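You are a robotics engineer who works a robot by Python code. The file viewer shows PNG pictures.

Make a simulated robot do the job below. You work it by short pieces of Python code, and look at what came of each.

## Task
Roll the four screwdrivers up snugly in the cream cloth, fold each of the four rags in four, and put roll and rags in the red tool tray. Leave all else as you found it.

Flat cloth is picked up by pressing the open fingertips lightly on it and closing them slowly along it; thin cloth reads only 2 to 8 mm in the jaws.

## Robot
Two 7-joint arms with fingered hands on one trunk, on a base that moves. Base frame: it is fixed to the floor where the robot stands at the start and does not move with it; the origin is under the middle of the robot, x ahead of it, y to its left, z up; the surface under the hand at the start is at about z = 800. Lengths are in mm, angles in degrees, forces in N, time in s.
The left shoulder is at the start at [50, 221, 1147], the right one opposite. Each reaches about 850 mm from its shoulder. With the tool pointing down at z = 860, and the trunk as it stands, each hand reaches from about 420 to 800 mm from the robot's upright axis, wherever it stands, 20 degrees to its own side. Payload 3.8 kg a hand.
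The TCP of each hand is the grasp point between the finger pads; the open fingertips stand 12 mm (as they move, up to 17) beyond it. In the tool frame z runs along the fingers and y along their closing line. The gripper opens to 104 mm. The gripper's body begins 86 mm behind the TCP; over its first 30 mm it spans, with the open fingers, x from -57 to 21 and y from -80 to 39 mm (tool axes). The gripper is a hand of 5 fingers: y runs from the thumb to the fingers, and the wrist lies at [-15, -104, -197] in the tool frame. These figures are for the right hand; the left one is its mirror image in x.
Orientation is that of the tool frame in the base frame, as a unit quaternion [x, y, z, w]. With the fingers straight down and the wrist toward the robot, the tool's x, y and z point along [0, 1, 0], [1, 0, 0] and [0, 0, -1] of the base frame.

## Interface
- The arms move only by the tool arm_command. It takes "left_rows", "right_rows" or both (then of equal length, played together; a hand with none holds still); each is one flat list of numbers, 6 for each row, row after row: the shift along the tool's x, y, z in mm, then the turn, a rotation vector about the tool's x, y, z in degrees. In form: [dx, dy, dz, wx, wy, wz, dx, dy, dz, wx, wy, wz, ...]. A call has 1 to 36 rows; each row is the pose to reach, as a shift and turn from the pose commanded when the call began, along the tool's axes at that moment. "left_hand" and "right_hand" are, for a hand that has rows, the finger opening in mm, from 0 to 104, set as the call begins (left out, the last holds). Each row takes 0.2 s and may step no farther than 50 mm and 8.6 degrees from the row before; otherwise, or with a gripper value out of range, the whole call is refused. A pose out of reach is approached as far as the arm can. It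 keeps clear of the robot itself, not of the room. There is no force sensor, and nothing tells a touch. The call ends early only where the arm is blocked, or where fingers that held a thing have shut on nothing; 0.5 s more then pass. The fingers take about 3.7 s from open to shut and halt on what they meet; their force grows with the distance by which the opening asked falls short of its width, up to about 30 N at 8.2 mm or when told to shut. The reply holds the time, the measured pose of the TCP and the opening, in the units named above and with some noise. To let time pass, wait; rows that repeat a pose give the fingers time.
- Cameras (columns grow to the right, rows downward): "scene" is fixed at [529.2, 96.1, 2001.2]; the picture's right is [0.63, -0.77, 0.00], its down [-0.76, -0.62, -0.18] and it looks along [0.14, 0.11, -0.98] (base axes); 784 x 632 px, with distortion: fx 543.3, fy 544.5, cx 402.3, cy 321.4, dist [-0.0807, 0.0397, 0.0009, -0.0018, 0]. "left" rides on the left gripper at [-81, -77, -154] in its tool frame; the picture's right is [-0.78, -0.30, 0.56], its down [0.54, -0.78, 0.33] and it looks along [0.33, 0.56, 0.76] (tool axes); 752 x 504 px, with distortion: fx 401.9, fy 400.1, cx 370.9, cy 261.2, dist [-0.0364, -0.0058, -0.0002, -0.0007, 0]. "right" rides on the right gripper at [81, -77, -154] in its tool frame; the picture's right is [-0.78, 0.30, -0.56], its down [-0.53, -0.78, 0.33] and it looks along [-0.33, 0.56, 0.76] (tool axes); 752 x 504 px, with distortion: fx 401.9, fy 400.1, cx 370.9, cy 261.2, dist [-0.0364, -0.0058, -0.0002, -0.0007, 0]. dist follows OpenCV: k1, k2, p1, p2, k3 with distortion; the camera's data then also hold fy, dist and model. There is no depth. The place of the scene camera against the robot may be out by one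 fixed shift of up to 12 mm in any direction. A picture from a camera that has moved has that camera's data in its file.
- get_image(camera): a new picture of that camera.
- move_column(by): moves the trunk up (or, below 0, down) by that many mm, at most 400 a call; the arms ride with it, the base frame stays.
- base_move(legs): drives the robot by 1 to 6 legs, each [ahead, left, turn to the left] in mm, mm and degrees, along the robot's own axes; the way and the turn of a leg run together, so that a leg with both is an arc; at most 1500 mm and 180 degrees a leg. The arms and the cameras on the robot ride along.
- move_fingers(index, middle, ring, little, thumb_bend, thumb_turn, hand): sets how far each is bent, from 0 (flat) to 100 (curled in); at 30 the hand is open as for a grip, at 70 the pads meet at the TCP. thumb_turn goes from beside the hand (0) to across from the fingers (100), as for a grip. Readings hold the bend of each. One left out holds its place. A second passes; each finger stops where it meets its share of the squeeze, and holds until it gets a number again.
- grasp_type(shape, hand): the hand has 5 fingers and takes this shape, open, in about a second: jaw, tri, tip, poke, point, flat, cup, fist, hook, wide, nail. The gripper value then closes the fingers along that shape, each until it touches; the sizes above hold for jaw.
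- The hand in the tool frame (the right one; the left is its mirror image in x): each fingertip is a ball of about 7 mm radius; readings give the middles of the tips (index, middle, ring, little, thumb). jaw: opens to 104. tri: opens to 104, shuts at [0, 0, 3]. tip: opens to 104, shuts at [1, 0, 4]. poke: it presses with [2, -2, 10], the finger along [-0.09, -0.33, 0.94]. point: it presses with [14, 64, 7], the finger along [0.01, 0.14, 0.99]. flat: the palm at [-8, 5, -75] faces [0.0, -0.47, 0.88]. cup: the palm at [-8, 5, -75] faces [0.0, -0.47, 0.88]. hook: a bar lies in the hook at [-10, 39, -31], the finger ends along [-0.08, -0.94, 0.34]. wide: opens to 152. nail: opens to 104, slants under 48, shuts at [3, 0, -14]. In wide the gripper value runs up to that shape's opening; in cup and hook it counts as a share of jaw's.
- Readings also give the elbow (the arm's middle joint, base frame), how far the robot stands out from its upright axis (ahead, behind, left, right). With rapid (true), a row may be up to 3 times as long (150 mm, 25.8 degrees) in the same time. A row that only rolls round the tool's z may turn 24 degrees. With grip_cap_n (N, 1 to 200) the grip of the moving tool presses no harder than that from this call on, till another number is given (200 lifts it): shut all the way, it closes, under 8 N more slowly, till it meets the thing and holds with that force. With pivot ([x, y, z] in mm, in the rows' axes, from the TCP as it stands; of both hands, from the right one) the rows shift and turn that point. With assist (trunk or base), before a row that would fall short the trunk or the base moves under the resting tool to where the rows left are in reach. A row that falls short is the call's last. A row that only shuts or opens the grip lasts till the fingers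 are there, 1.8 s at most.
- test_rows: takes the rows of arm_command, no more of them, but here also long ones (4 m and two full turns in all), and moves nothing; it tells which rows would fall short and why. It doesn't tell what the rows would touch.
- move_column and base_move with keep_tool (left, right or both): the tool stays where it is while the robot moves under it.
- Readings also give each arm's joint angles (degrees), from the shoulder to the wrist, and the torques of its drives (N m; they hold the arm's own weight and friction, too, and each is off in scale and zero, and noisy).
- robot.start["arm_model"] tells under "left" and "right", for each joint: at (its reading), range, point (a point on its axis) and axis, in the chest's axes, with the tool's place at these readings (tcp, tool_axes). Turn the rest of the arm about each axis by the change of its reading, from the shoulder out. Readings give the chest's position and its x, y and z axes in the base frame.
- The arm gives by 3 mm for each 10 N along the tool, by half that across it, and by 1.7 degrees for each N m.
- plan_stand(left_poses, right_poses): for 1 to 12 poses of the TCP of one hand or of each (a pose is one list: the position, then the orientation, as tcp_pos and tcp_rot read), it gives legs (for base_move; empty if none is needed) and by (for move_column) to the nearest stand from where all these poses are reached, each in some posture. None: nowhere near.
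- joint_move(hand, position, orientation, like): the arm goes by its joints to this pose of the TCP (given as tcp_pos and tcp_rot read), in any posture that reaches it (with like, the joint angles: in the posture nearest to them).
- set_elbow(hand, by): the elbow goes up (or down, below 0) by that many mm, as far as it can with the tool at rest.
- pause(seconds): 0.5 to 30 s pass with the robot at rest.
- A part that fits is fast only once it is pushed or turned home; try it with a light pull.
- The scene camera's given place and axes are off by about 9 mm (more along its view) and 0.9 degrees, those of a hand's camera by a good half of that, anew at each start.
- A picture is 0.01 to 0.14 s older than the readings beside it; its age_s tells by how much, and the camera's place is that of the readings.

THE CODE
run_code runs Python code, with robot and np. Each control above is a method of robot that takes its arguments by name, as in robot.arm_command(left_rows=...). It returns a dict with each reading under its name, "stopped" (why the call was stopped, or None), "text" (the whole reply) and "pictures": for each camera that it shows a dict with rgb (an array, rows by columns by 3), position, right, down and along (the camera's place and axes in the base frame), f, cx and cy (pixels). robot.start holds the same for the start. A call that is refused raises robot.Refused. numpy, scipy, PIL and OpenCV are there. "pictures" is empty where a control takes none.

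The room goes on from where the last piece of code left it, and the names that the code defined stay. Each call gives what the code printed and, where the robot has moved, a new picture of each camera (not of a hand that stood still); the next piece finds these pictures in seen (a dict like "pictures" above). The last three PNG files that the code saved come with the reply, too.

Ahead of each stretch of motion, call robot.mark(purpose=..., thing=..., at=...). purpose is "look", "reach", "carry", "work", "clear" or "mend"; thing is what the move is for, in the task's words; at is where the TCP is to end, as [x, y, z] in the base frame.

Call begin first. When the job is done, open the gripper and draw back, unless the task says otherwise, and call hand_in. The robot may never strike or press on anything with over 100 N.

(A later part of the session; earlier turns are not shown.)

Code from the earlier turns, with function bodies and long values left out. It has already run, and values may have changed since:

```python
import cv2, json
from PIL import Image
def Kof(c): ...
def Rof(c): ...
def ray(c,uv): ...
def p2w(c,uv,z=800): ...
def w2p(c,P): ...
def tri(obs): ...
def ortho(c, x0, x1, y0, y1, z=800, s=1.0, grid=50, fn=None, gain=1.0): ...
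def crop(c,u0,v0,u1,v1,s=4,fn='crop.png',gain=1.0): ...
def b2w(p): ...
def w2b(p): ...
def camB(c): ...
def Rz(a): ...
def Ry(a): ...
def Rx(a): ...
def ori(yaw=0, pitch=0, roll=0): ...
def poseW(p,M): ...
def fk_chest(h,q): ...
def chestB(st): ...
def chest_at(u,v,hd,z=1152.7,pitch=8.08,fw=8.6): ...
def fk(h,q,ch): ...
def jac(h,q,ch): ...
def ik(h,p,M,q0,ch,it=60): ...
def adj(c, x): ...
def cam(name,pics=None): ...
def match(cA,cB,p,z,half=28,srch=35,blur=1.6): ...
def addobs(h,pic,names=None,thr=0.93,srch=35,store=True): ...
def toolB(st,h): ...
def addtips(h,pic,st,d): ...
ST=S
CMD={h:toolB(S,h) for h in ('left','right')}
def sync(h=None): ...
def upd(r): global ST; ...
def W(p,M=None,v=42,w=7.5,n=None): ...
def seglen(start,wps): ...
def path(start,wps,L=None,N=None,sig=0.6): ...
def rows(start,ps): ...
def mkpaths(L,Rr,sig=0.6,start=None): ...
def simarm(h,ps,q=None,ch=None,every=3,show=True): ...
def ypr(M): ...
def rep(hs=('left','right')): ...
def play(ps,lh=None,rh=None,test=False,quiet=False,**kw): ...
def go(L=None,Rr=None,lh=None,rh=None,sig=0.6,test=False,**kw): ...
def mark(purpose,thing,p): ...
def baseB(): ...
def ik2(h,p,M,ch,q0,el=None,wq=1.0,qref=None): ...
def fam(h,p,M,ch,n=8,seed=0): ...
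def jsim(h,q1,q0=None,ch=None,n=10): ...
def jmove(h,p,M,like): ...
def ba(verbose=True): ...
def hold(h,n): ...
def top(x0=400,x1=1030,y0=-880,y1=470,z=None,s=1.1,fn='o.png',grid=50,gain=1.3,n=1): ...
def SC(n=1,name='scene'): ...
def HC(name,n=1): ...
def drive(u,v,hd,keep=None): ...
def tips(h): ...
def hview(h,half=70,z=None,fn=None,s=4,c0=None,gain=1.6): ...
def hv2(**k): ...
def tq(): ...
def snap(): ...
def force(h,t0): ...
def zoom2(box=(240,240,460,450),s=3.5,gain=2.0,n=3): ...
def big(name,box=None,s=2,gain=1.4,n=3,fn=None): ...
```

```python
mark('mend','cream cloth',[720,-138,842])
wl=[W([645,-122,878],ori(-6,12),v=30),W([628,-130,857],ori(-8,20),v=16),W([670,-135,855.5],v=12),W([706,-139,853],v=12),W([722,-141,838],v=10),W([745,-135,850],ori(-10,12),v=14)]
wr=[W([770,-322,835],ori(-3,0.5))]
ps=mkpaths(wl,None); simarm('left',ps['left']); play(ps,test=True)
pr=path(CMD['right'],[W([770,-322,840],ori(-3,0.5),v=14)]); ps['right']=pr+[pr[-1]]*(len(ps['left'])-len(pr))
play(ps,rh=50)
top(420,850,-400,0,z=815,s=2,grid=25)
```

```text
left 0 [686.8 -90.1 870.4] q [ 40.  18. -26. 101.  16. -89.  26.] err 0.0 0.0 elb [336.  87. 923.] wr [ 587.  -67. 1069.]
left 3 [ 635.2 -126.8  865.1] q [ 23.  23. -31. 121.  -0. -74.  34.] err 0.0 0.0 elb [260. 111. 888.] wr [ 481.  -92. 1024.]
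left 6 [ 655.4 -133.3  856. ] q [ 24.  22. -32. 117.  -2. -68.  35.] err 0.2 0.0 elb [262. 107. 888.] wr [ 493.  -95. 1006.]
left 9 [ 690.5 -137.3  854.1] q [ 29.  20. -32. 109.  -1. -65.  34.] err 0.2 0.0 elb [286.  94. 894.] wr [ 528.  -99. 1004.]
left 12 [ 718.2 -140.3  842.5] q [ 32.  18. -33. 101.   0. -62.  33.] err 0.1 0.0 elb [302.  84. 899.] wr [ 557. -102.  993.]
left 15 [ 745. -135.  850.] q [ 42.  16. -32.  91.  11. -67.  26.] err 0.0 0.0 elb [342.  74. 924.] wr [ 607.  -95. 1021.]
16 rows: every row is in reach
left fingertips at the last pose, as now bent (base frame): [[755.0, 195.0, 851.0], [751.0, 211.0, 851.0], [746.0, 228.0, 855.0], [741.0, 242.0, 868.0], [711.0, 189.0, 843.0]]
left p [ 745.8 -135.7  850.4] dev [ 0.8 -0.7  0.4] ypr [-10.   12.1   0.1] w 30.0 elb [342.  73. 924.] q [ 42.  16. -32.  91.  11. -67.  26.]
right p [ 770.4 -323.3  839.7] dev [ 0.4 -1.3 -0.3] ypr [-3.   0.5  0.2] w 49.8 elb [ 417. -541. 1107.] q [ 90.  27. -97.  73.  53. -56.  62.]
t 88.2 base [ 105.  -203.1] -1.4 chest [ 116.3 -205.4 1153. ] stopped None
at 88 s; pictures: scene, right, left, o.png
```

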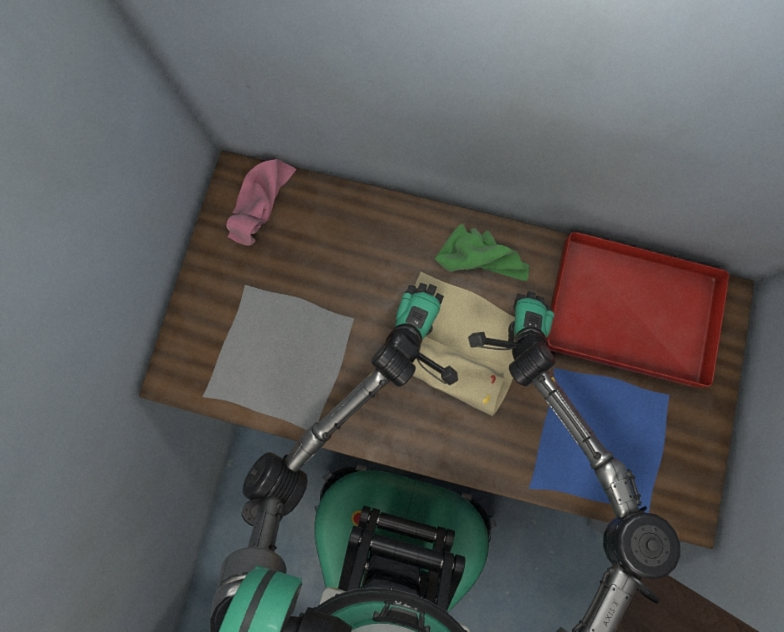

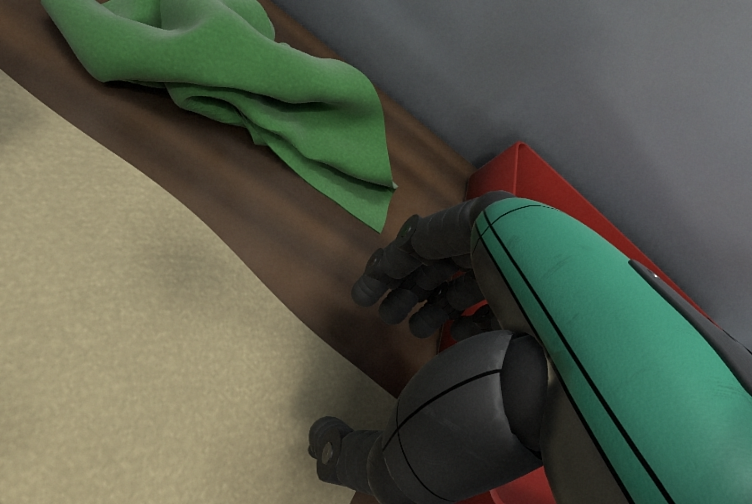

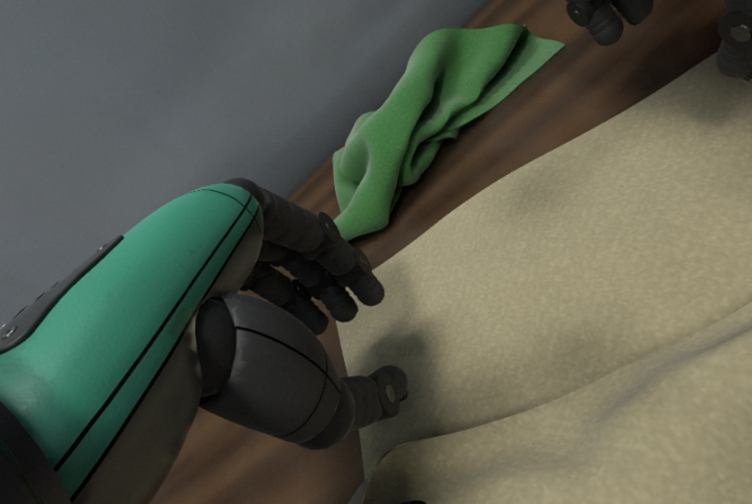

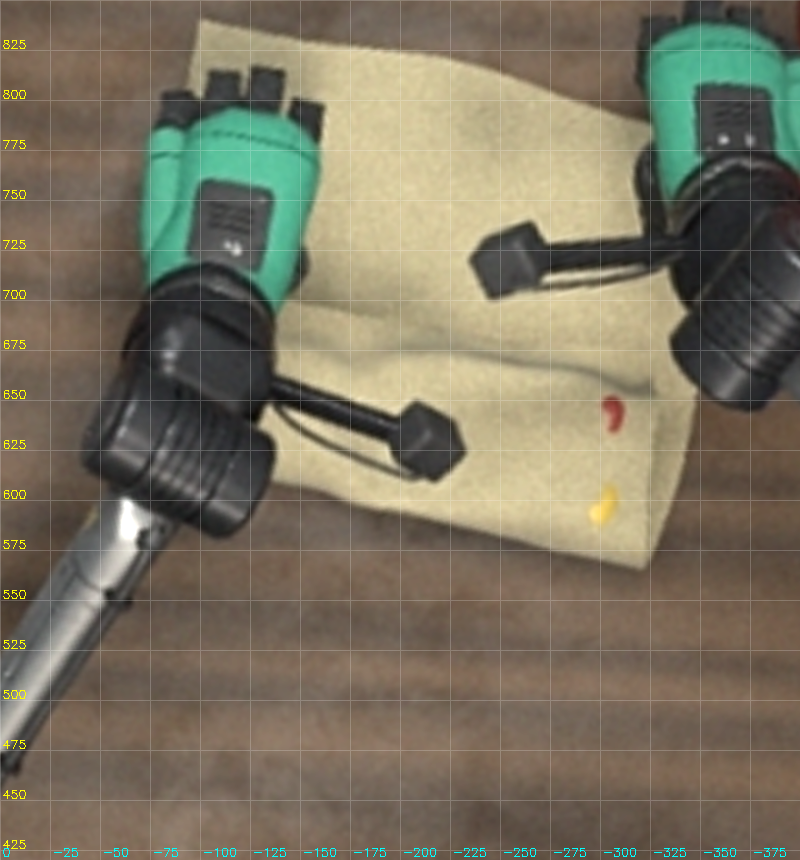

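```python
mark('reach','cream cloth',[803,-112,815])
go(L=[W([803,-112,824],ori(-17,1.5),v=15)],Rr=[W([754,-321,820],ori(-12,0.5),v=10)],lh=52,rh=52)
ZO={'left':801.5,'right':797.}
def hv2(**k): Image.fromarray(np.hstack([hview('left',z=ZO['left'],**k),hview('right',z=ZO['right'],**k)])).save('hv.png')
hv2(half=70,s=5,gain=1.3); T0=snap()
```

```text
left p [ 803.  -113.1  824.3] dev [-0.  -1.1  0.3] ypr [-16.9   1.7  -0. ] w 50.2 elb [396.  49. 975.] q [ 57.  11. -31.  62.  26. -64.   7.]
right p [ 754.1 -322.5  819.7] dev [ 0.1 -1.5 -0.3] ypr [-11.9   0.7   0.2] w 51.2 elb [ 417. -539. 1097.] q [ 88.  27. -98.  76.  47. -62.  76.]
t 89.8 base [ 105.  -203.1] -1.4 chest [ 116.4 -205.4 1153. ] stopped None
at 90 s; pictures: scene, right, left, hv.png
```

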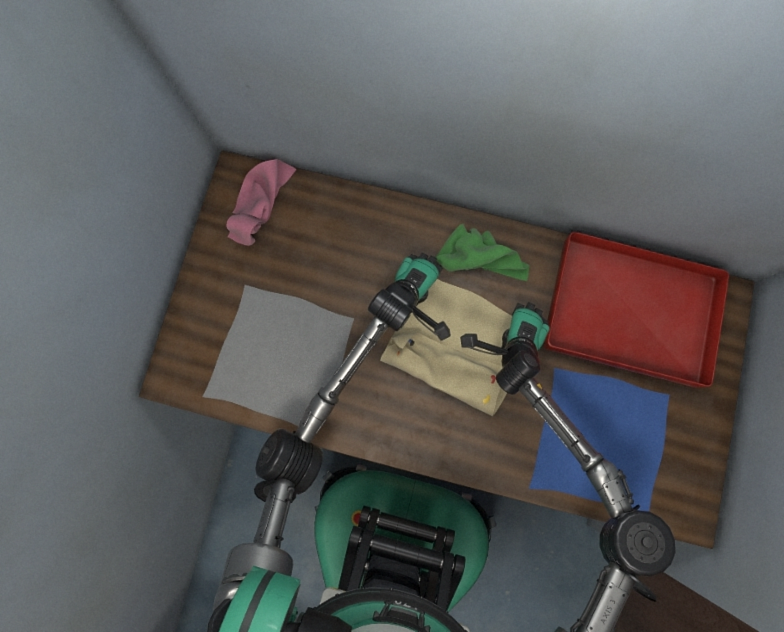

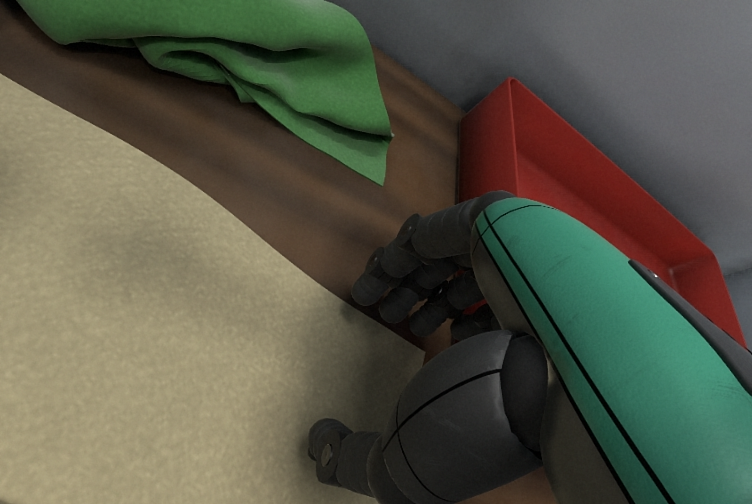

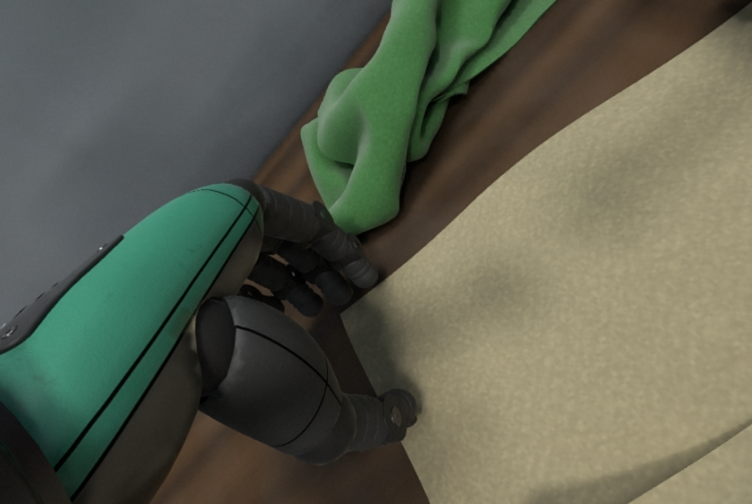

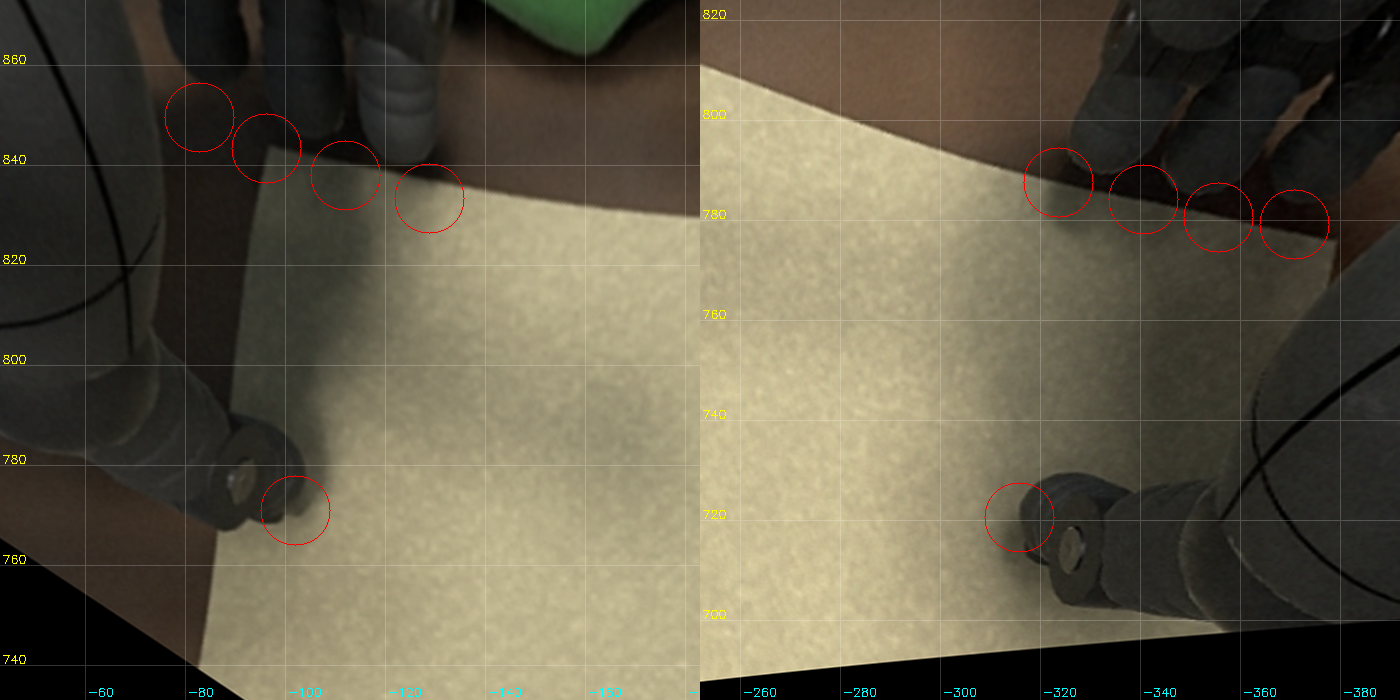

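```python
go(L=[W([801,-114,816],ori(-17,1.0),v=8),W([801,-114,809.5],v=5)],Rr=[W([749,-321,811],ori(-12,0.3),v=8),W([749,-321,804.5],v=5)],sig=0.2)
print(force('left',T0),force('right',T0))
```

```text
left p [ 801.2 -115.2  813.4] dev [ 0.2 -1.2  3.9] ypr [-16.9   1.1   0.2] w 50.5 elb [396.  45. 975.] q [ 57.  10. -32.  60.  26. -62.   7.]
right p [ 749.1 -322.5  807. ] dev [ 0.1 -1.5  2.5] ypr [-12.    0.3   0.1] w 51.5 elb [ 417. -537. 1094.] q [ 88.  26. -99.  76.  47. -60.  77.]
t 90.7 base [ 105.  -203.1] -1.4 chest [ 114.8 -205.6 1153.3] stopped None
[-0.2  0.9  4.6] [-0.3 -0.3  4.8]
at 91 s; pictures: scene, right, left
```

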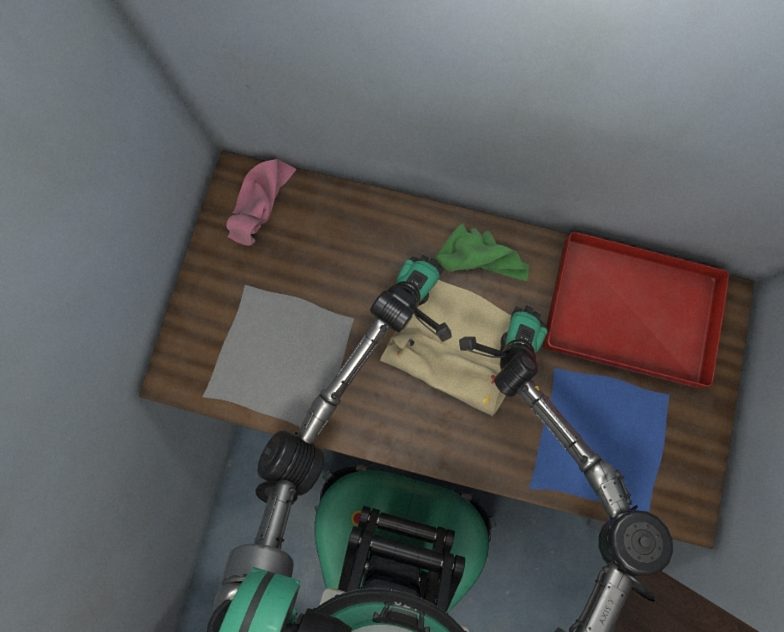

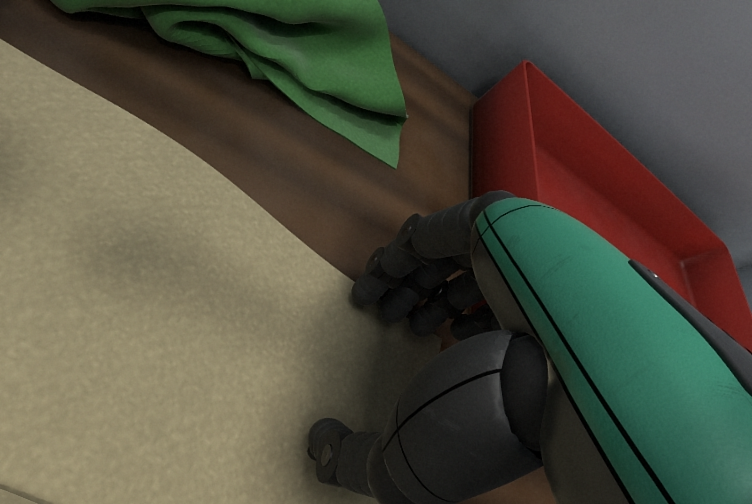

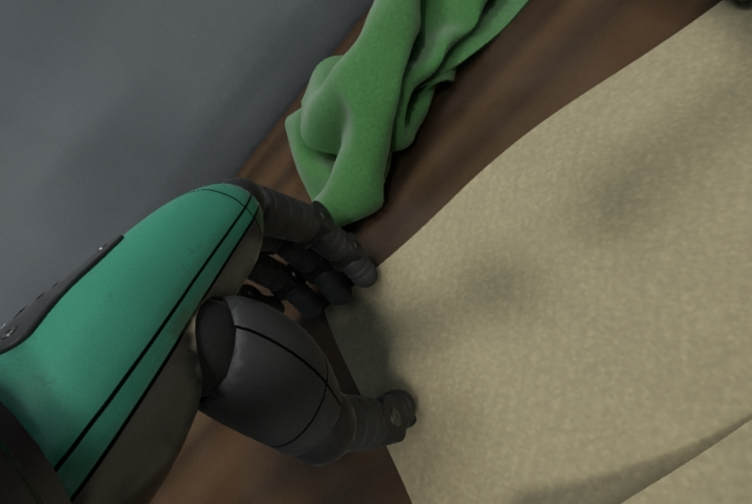

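```python
mark('work','cream cloth',[787,-110,809])
go(L=[W([787,-110,809],ori(-17,2.5),n=7),W([787,-110,809],n=3)],Rr=[W([735,-318,804],ori(-12,1.2),n=7),W([735,-318,804],n=3)],lh=0,rh=0,sig=0,grip_cap_n=25)
print(force('left',T0),force('right',T0)); print(ST['left_fingertips'],ST['right_fingertips']); zoom2(gain=1.5,box=(220,240,460,470))
```

```text
left p [ 786.5 -111.   814.9] dev [-0.5 -1.   5.9] ypr [-16.9   2.8   0.1] w 0.0 elb [382.  59. 959.] q [ 52.  13. -31.  68.  25. -63.   9.]
right p [ 734.3 -318.8  807.8] dev [-0.7 -0.8  3.8] ypr [-11.8   1.    0. ] w 0.0 elb [ 413. -545. 1094.] q [  88.   28. -100.   80.   44.  -62.   80.]
t 93.2 base [ 105.  -203.1] -1.4 chest [ 114.2 -205.7 1153.1] stopped None
[-2.7  0.9  7.9] [-1.   0.5  5.8]
[[-5.9, 0.5, 4.0], [10.5, -0.8, 5.6], [27.6, -0.4, -0.3], [43.1, 0.7, -12.6], [0.8, -8.3, 4.9]] [[5.8, 1.9, 4.2], [-10.5, 1.0, 4.2], [-26.8, -0.5, 0.3], [-41.6, 2.0, -11.5], [0.2, -11.8, 4.6]]
at 93 s; pictures: scene, right, left, z.png
```

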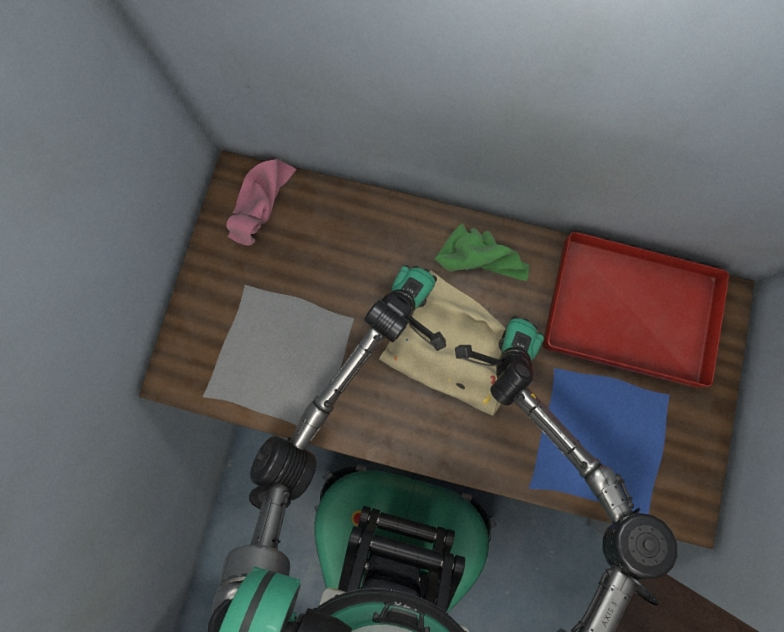

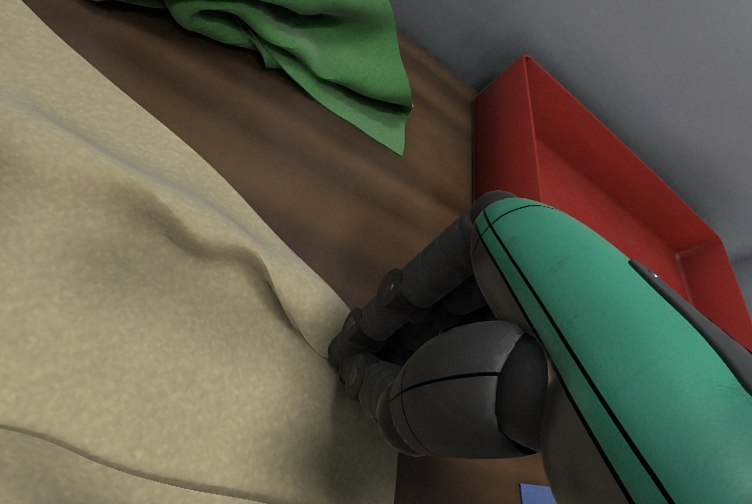

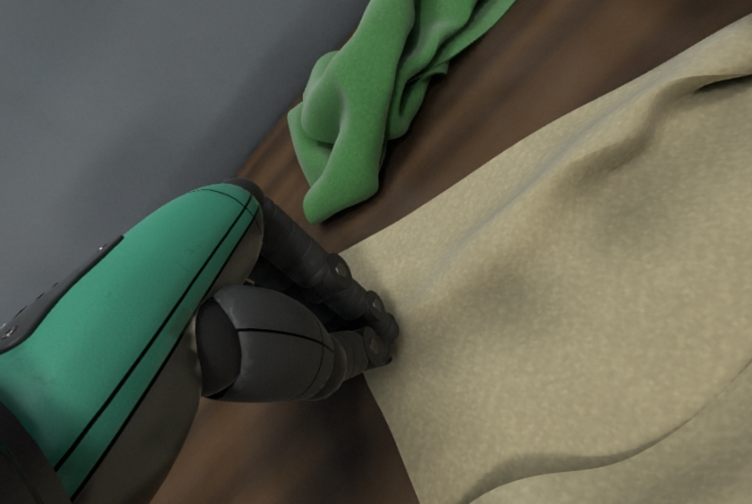

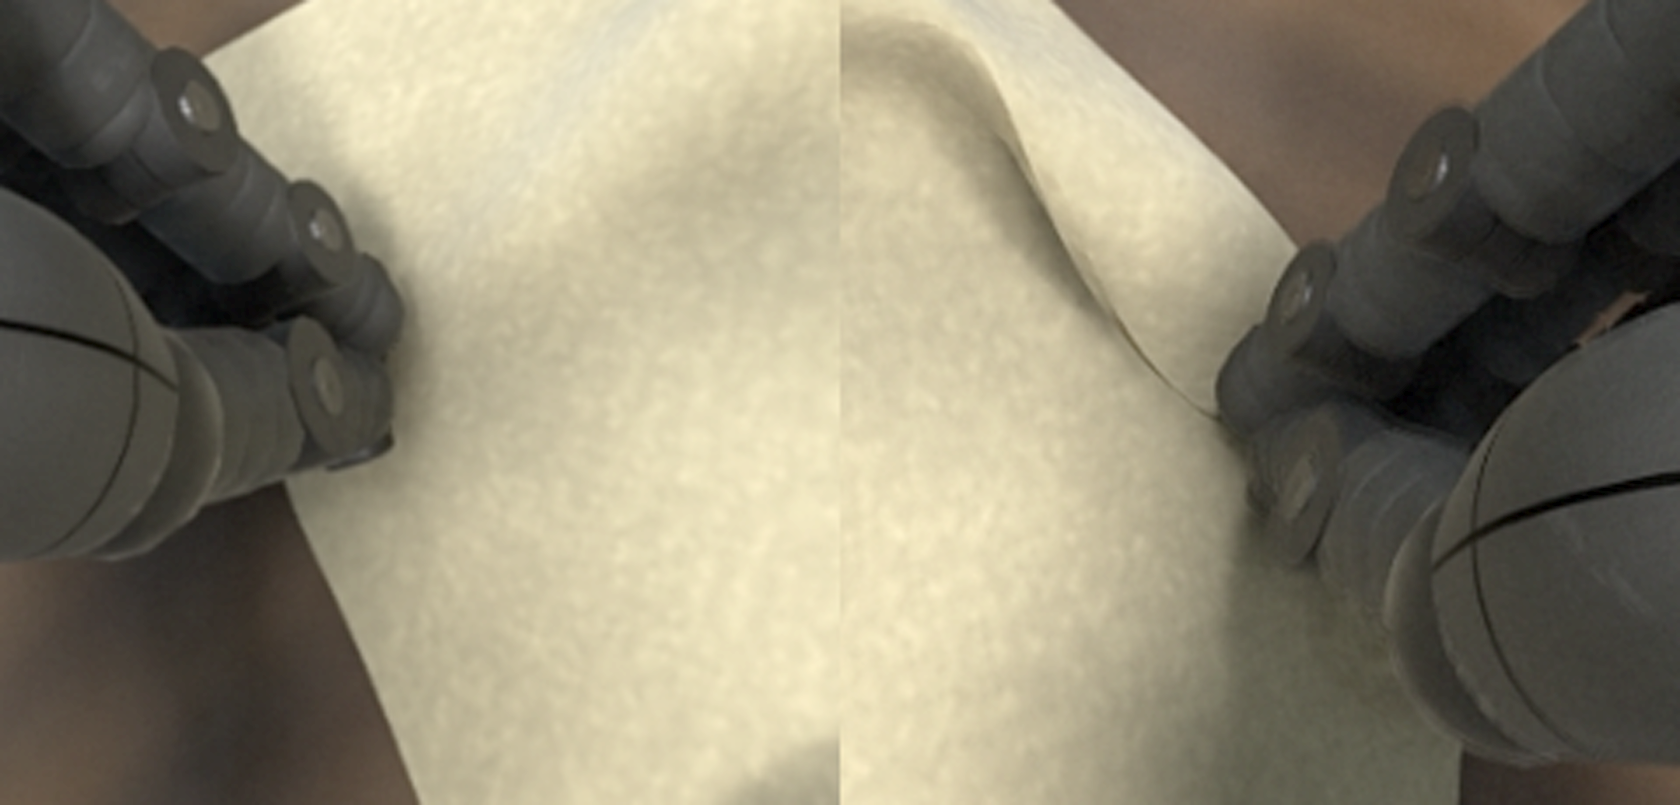

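```python
mark('mend','cream cloth',[797,-114,822])
go(L=[W([787,-110,822],ori(-17,1),n=2),W([797,-114,822],ori(-17,-0.5),n=8)],Rr=[W([735,-318,820],n=3),W([735,-318,820],n=7)],lh=62,sig=0.2)
print(ST['left_fingertips'],ST['right_fingertips']); zoom2(gain=1.5,box=(220,240,460,470)); hv2(half=70,s=5,gain=1.3); top(520,900,-420,-20,z=810,s=2,grid=25)
```

```text
left p [ 797.5 -115.   822.2] dev [ 0.5 -1.   0.2] ypr [-16.9  -0.5   0.2] w 60.5 elb [398.  45. 977.] q [ 57.  10. -32.  62.  26. -66.   7.]
right p [ 735.2 -319.2  819.7] dev [ 0.2 -1.2 -0.3] ypr [-11.8   1.3   0.2] w 0.0 elb [ 412. -550. 1099.] q [ 89.  29. -99.  82.  44. -64.  80.]
t 96.3 base [ 105.  -203.1] -1.4 chest [ 116.4 -205.4 1153.1] stopped None
[[-6.2, 37.4, 4.8], [10.6, 38.5, 3.6], [27.5, 37.9, 0.5], [43.0, 41.1, -12.2], [-0.1, -38.8, 2.8]] [[6.7, 1.9, 3.5], [-11.7, 1.1, 3.4], [-27.0, 3.7, 0.8], [-42.9, 5.2, -11.5], [-1.0, -5.6, 0.4]]
at 96 s; pictures: scene, right, left, z.png, hv.png, o.png
```

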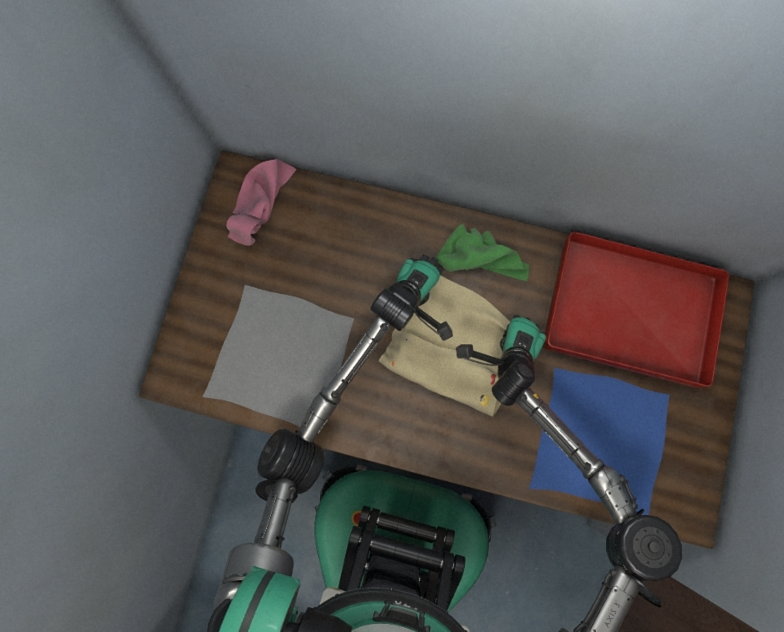

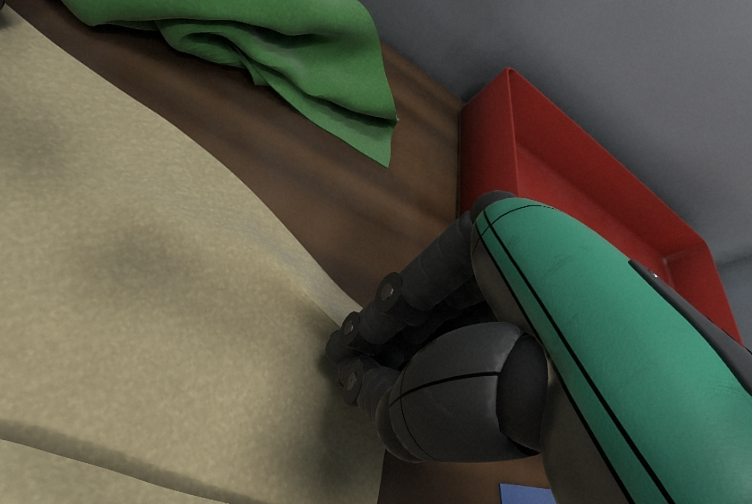

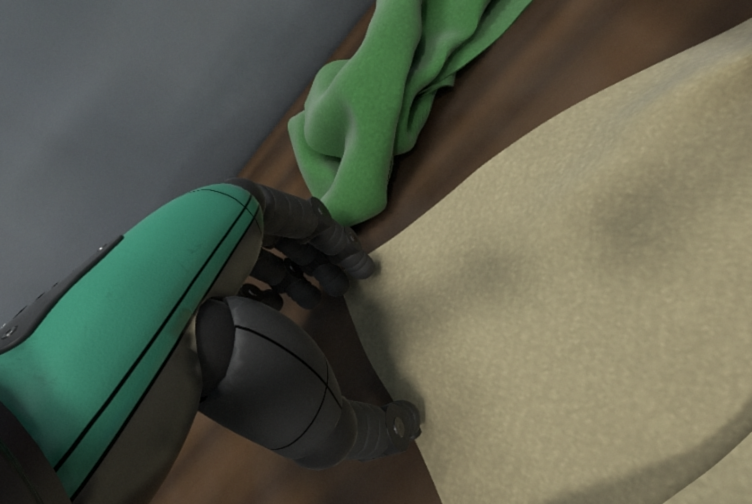

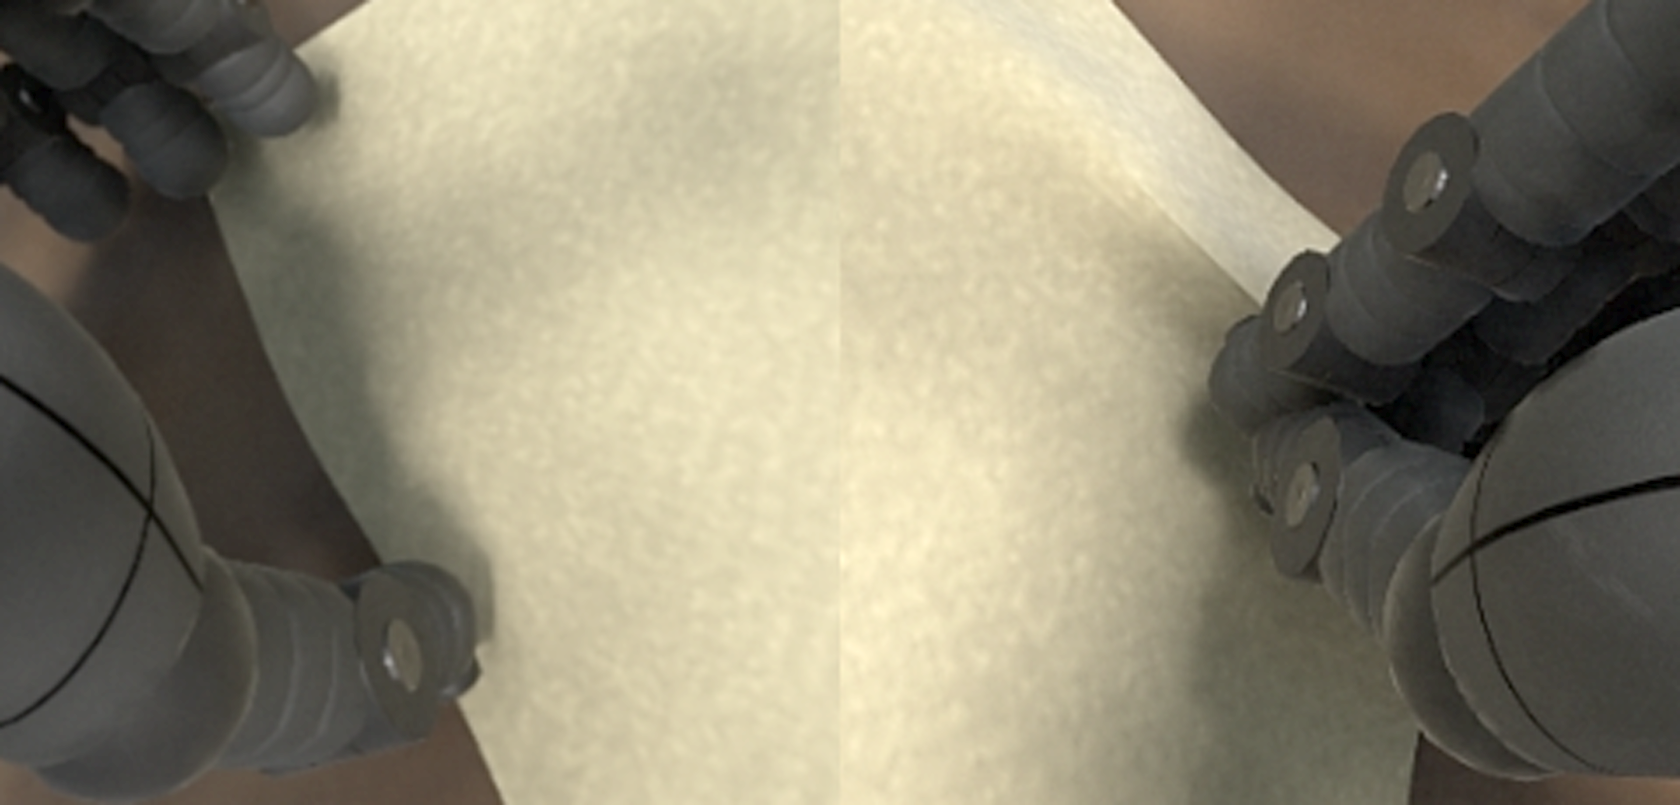

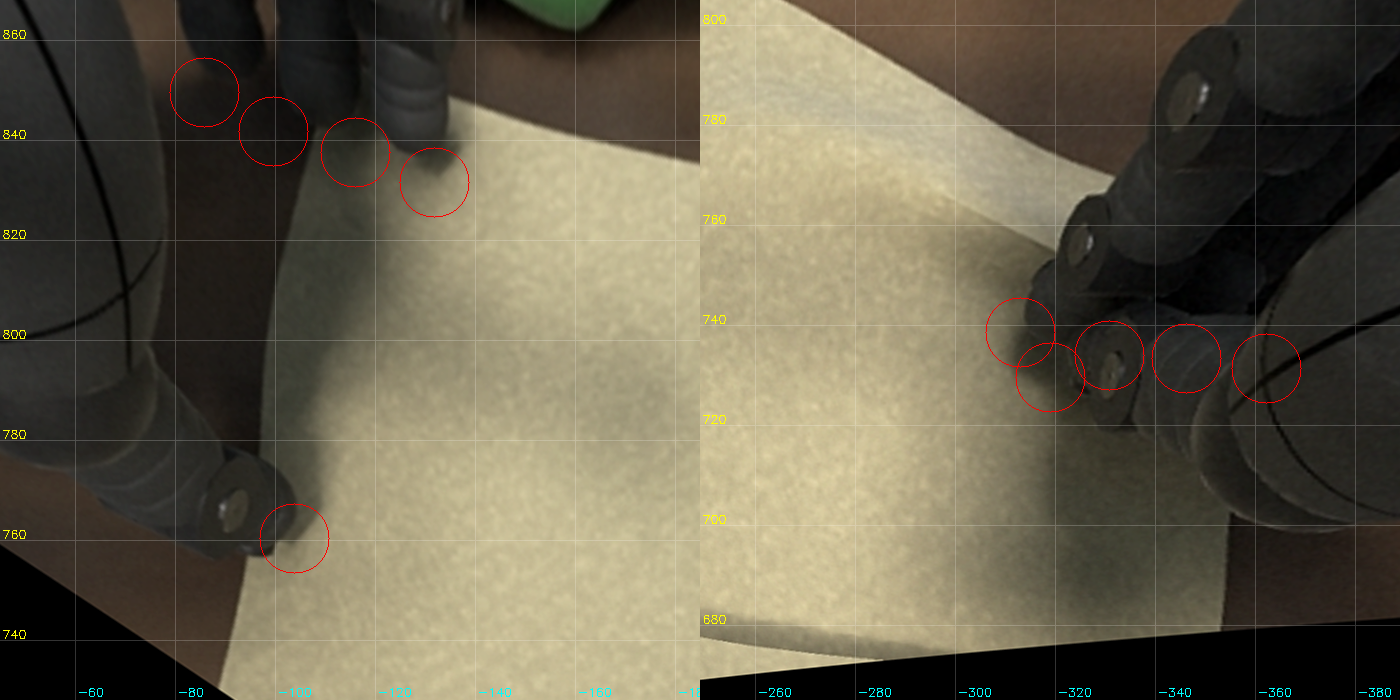

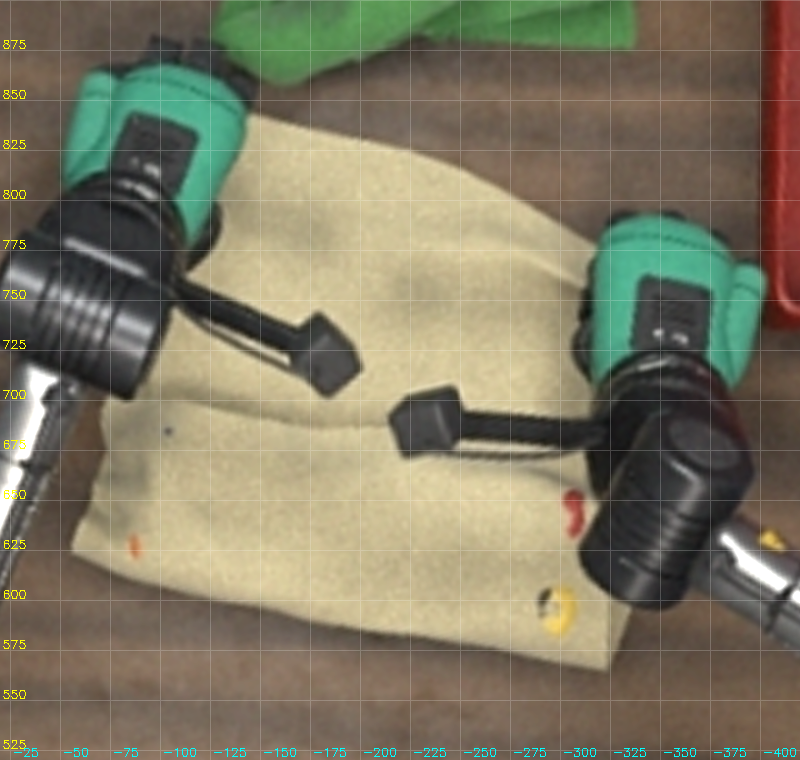

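```python
go(L=[W([804,-126,824],ori(-19,0),n=7),W([804,-126,815],n=1.5),W([804,-126,809],n=1.5)],
   Rr=[W([745,-322,830],ori(-12,-1),n=2),W([745,-323,826],n=5),W([745,-323,810],n=1.5),W([745,-323,803.5],n=1.5)],rh=50,sig=0.2)
print(force('left',T0),force('right',T0)); zoom2(gain=1.5,box=(220,240,460,470)); hv2(half=70,s=5,gain=1.3)
```

```text
left p [ 804.7 -126.9  812.9] dev [ 0.7 -0.9  3.9] ypr [-18.7   0.5   0.1] w 60.2 elb [402.  35. 981.] q [ 58.   8. -32.  57.  26. -62.   5.]
right p [ 745.3 -323.5  806.8] dev [ 0.3 -0.5  3.3] ypr [-11.8  -0.5   0.2] w 50.0 elb [ 417. -540. 1095.] q [  88.   27. -100.   76.   48.  -61.   76.]
t 98.7 base [ 105.  -203.1] -1.4 chest [ 114.9 -205.5 1152.5] stopped None
[0.4 0.9 5.1] [ 0.3 -0.4  5. ]
at 99 s; pictures: scene, right, left, z.png, hv.png
```

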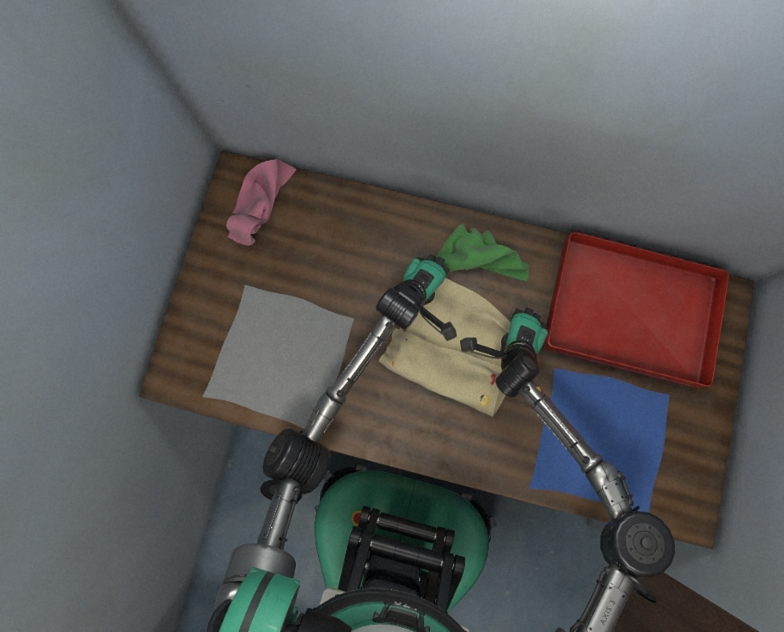

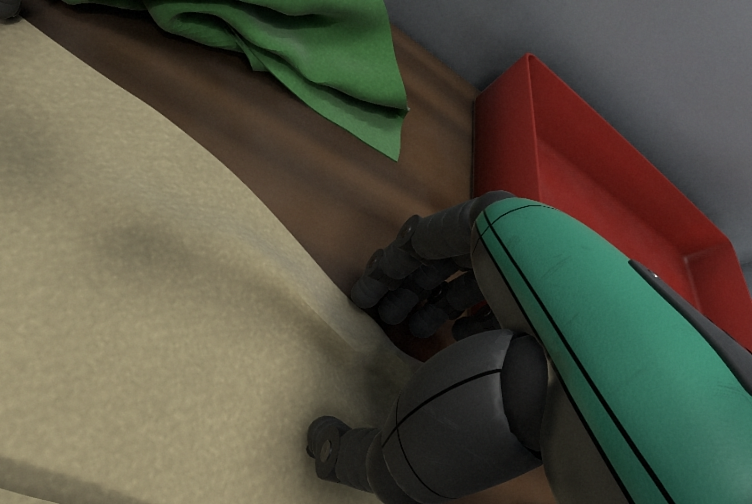

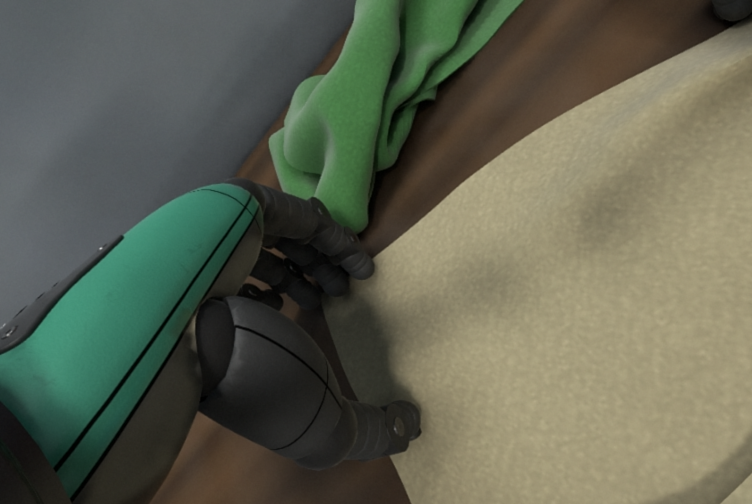

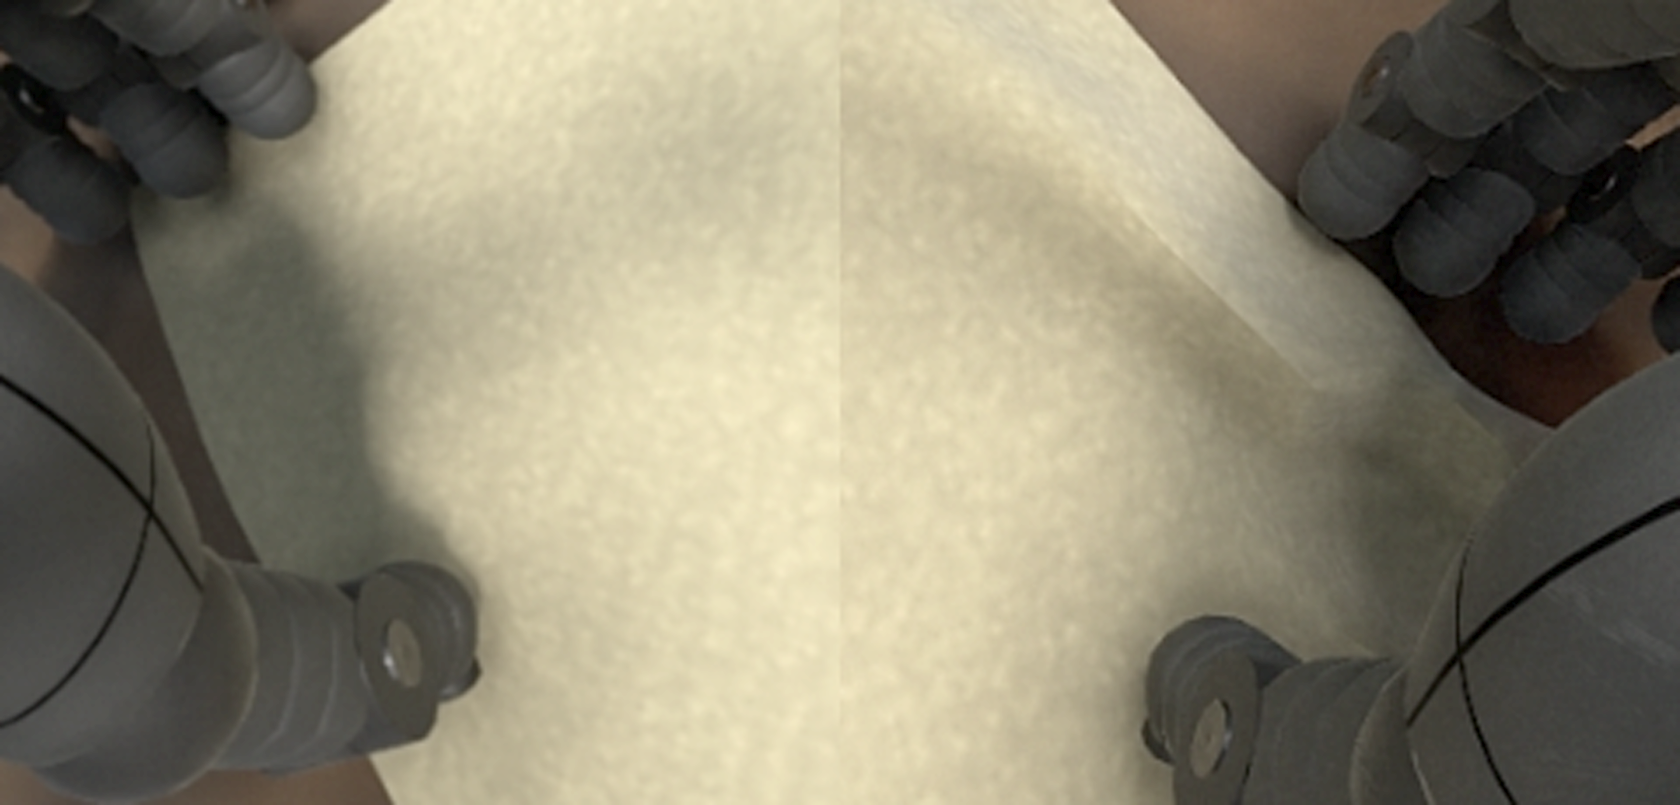

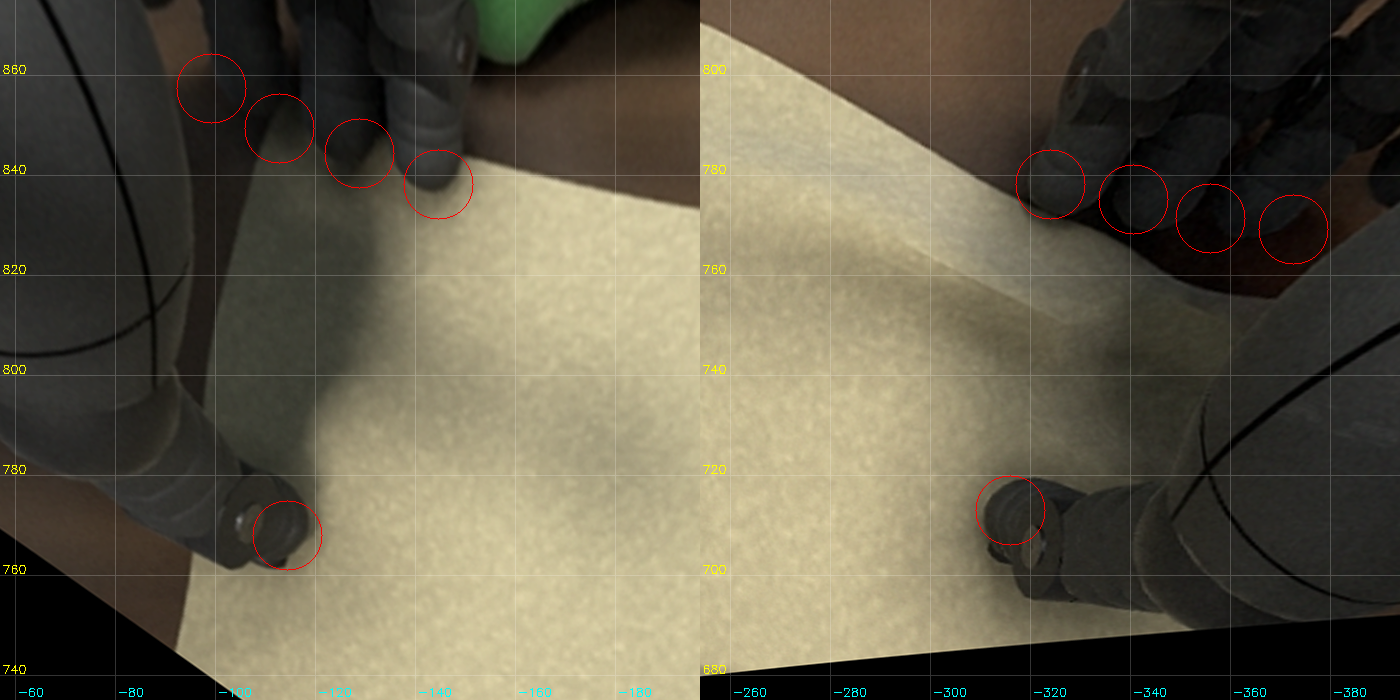

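```python
go(L=[W([795,-123,809],ori(-19,0),n=6)],Rr=[W([740,-322,803.5],ori(-12,-1),n=6)],lh=30,rh=26,sig=0)
print(force('left',T0),force('right',T0)); print(ST['left_fingertips'],ST['right_fingertips']); zoom2(gain=1.5,box=(220,240,460,470))
```

```text
left p [ 795.4 -124.5  811.7] dev [ 0.4 -1.5  2.7] ypr [-18.7   0.3   0.2] w 15.5 elb [397.  45. 975.] q [ 57.  10. -34.  61.  27. -63.   6.]
right p [ 741.6 -323.8  805.7] dev [ 1.6 -1.8  2.2] ypr [-12.   -0.6   0.1] w 14.8 elb [ 416. -542. 1095.] q [  88.   27. -100.   78.   47.  -61.   77.]
t 100.3 base [ 105.1 -203.2] -1.4 chest [ 115.6 -205.3 1153. ] stopped None
[ 2.7 -0.5  3.1] [ 2.9 -0.3  3.8]
[[-5.1, 11.0, 1.9], [10.7, 13.1, 2.7], [27.3, 11.2, -0.3], [43.4, 13.7, -11.4], [-1.1, -7.4, 1.0]] [[5.4, 11.8, 3.1], [-10.9, 14.0, 3.0], [-26.5, 9.3, 0.4], [-43.5, 12.0, -13.5], [-0.2, -7.6, 0.4]]
at 101 s; pictures: scene, right, left, z.png
```

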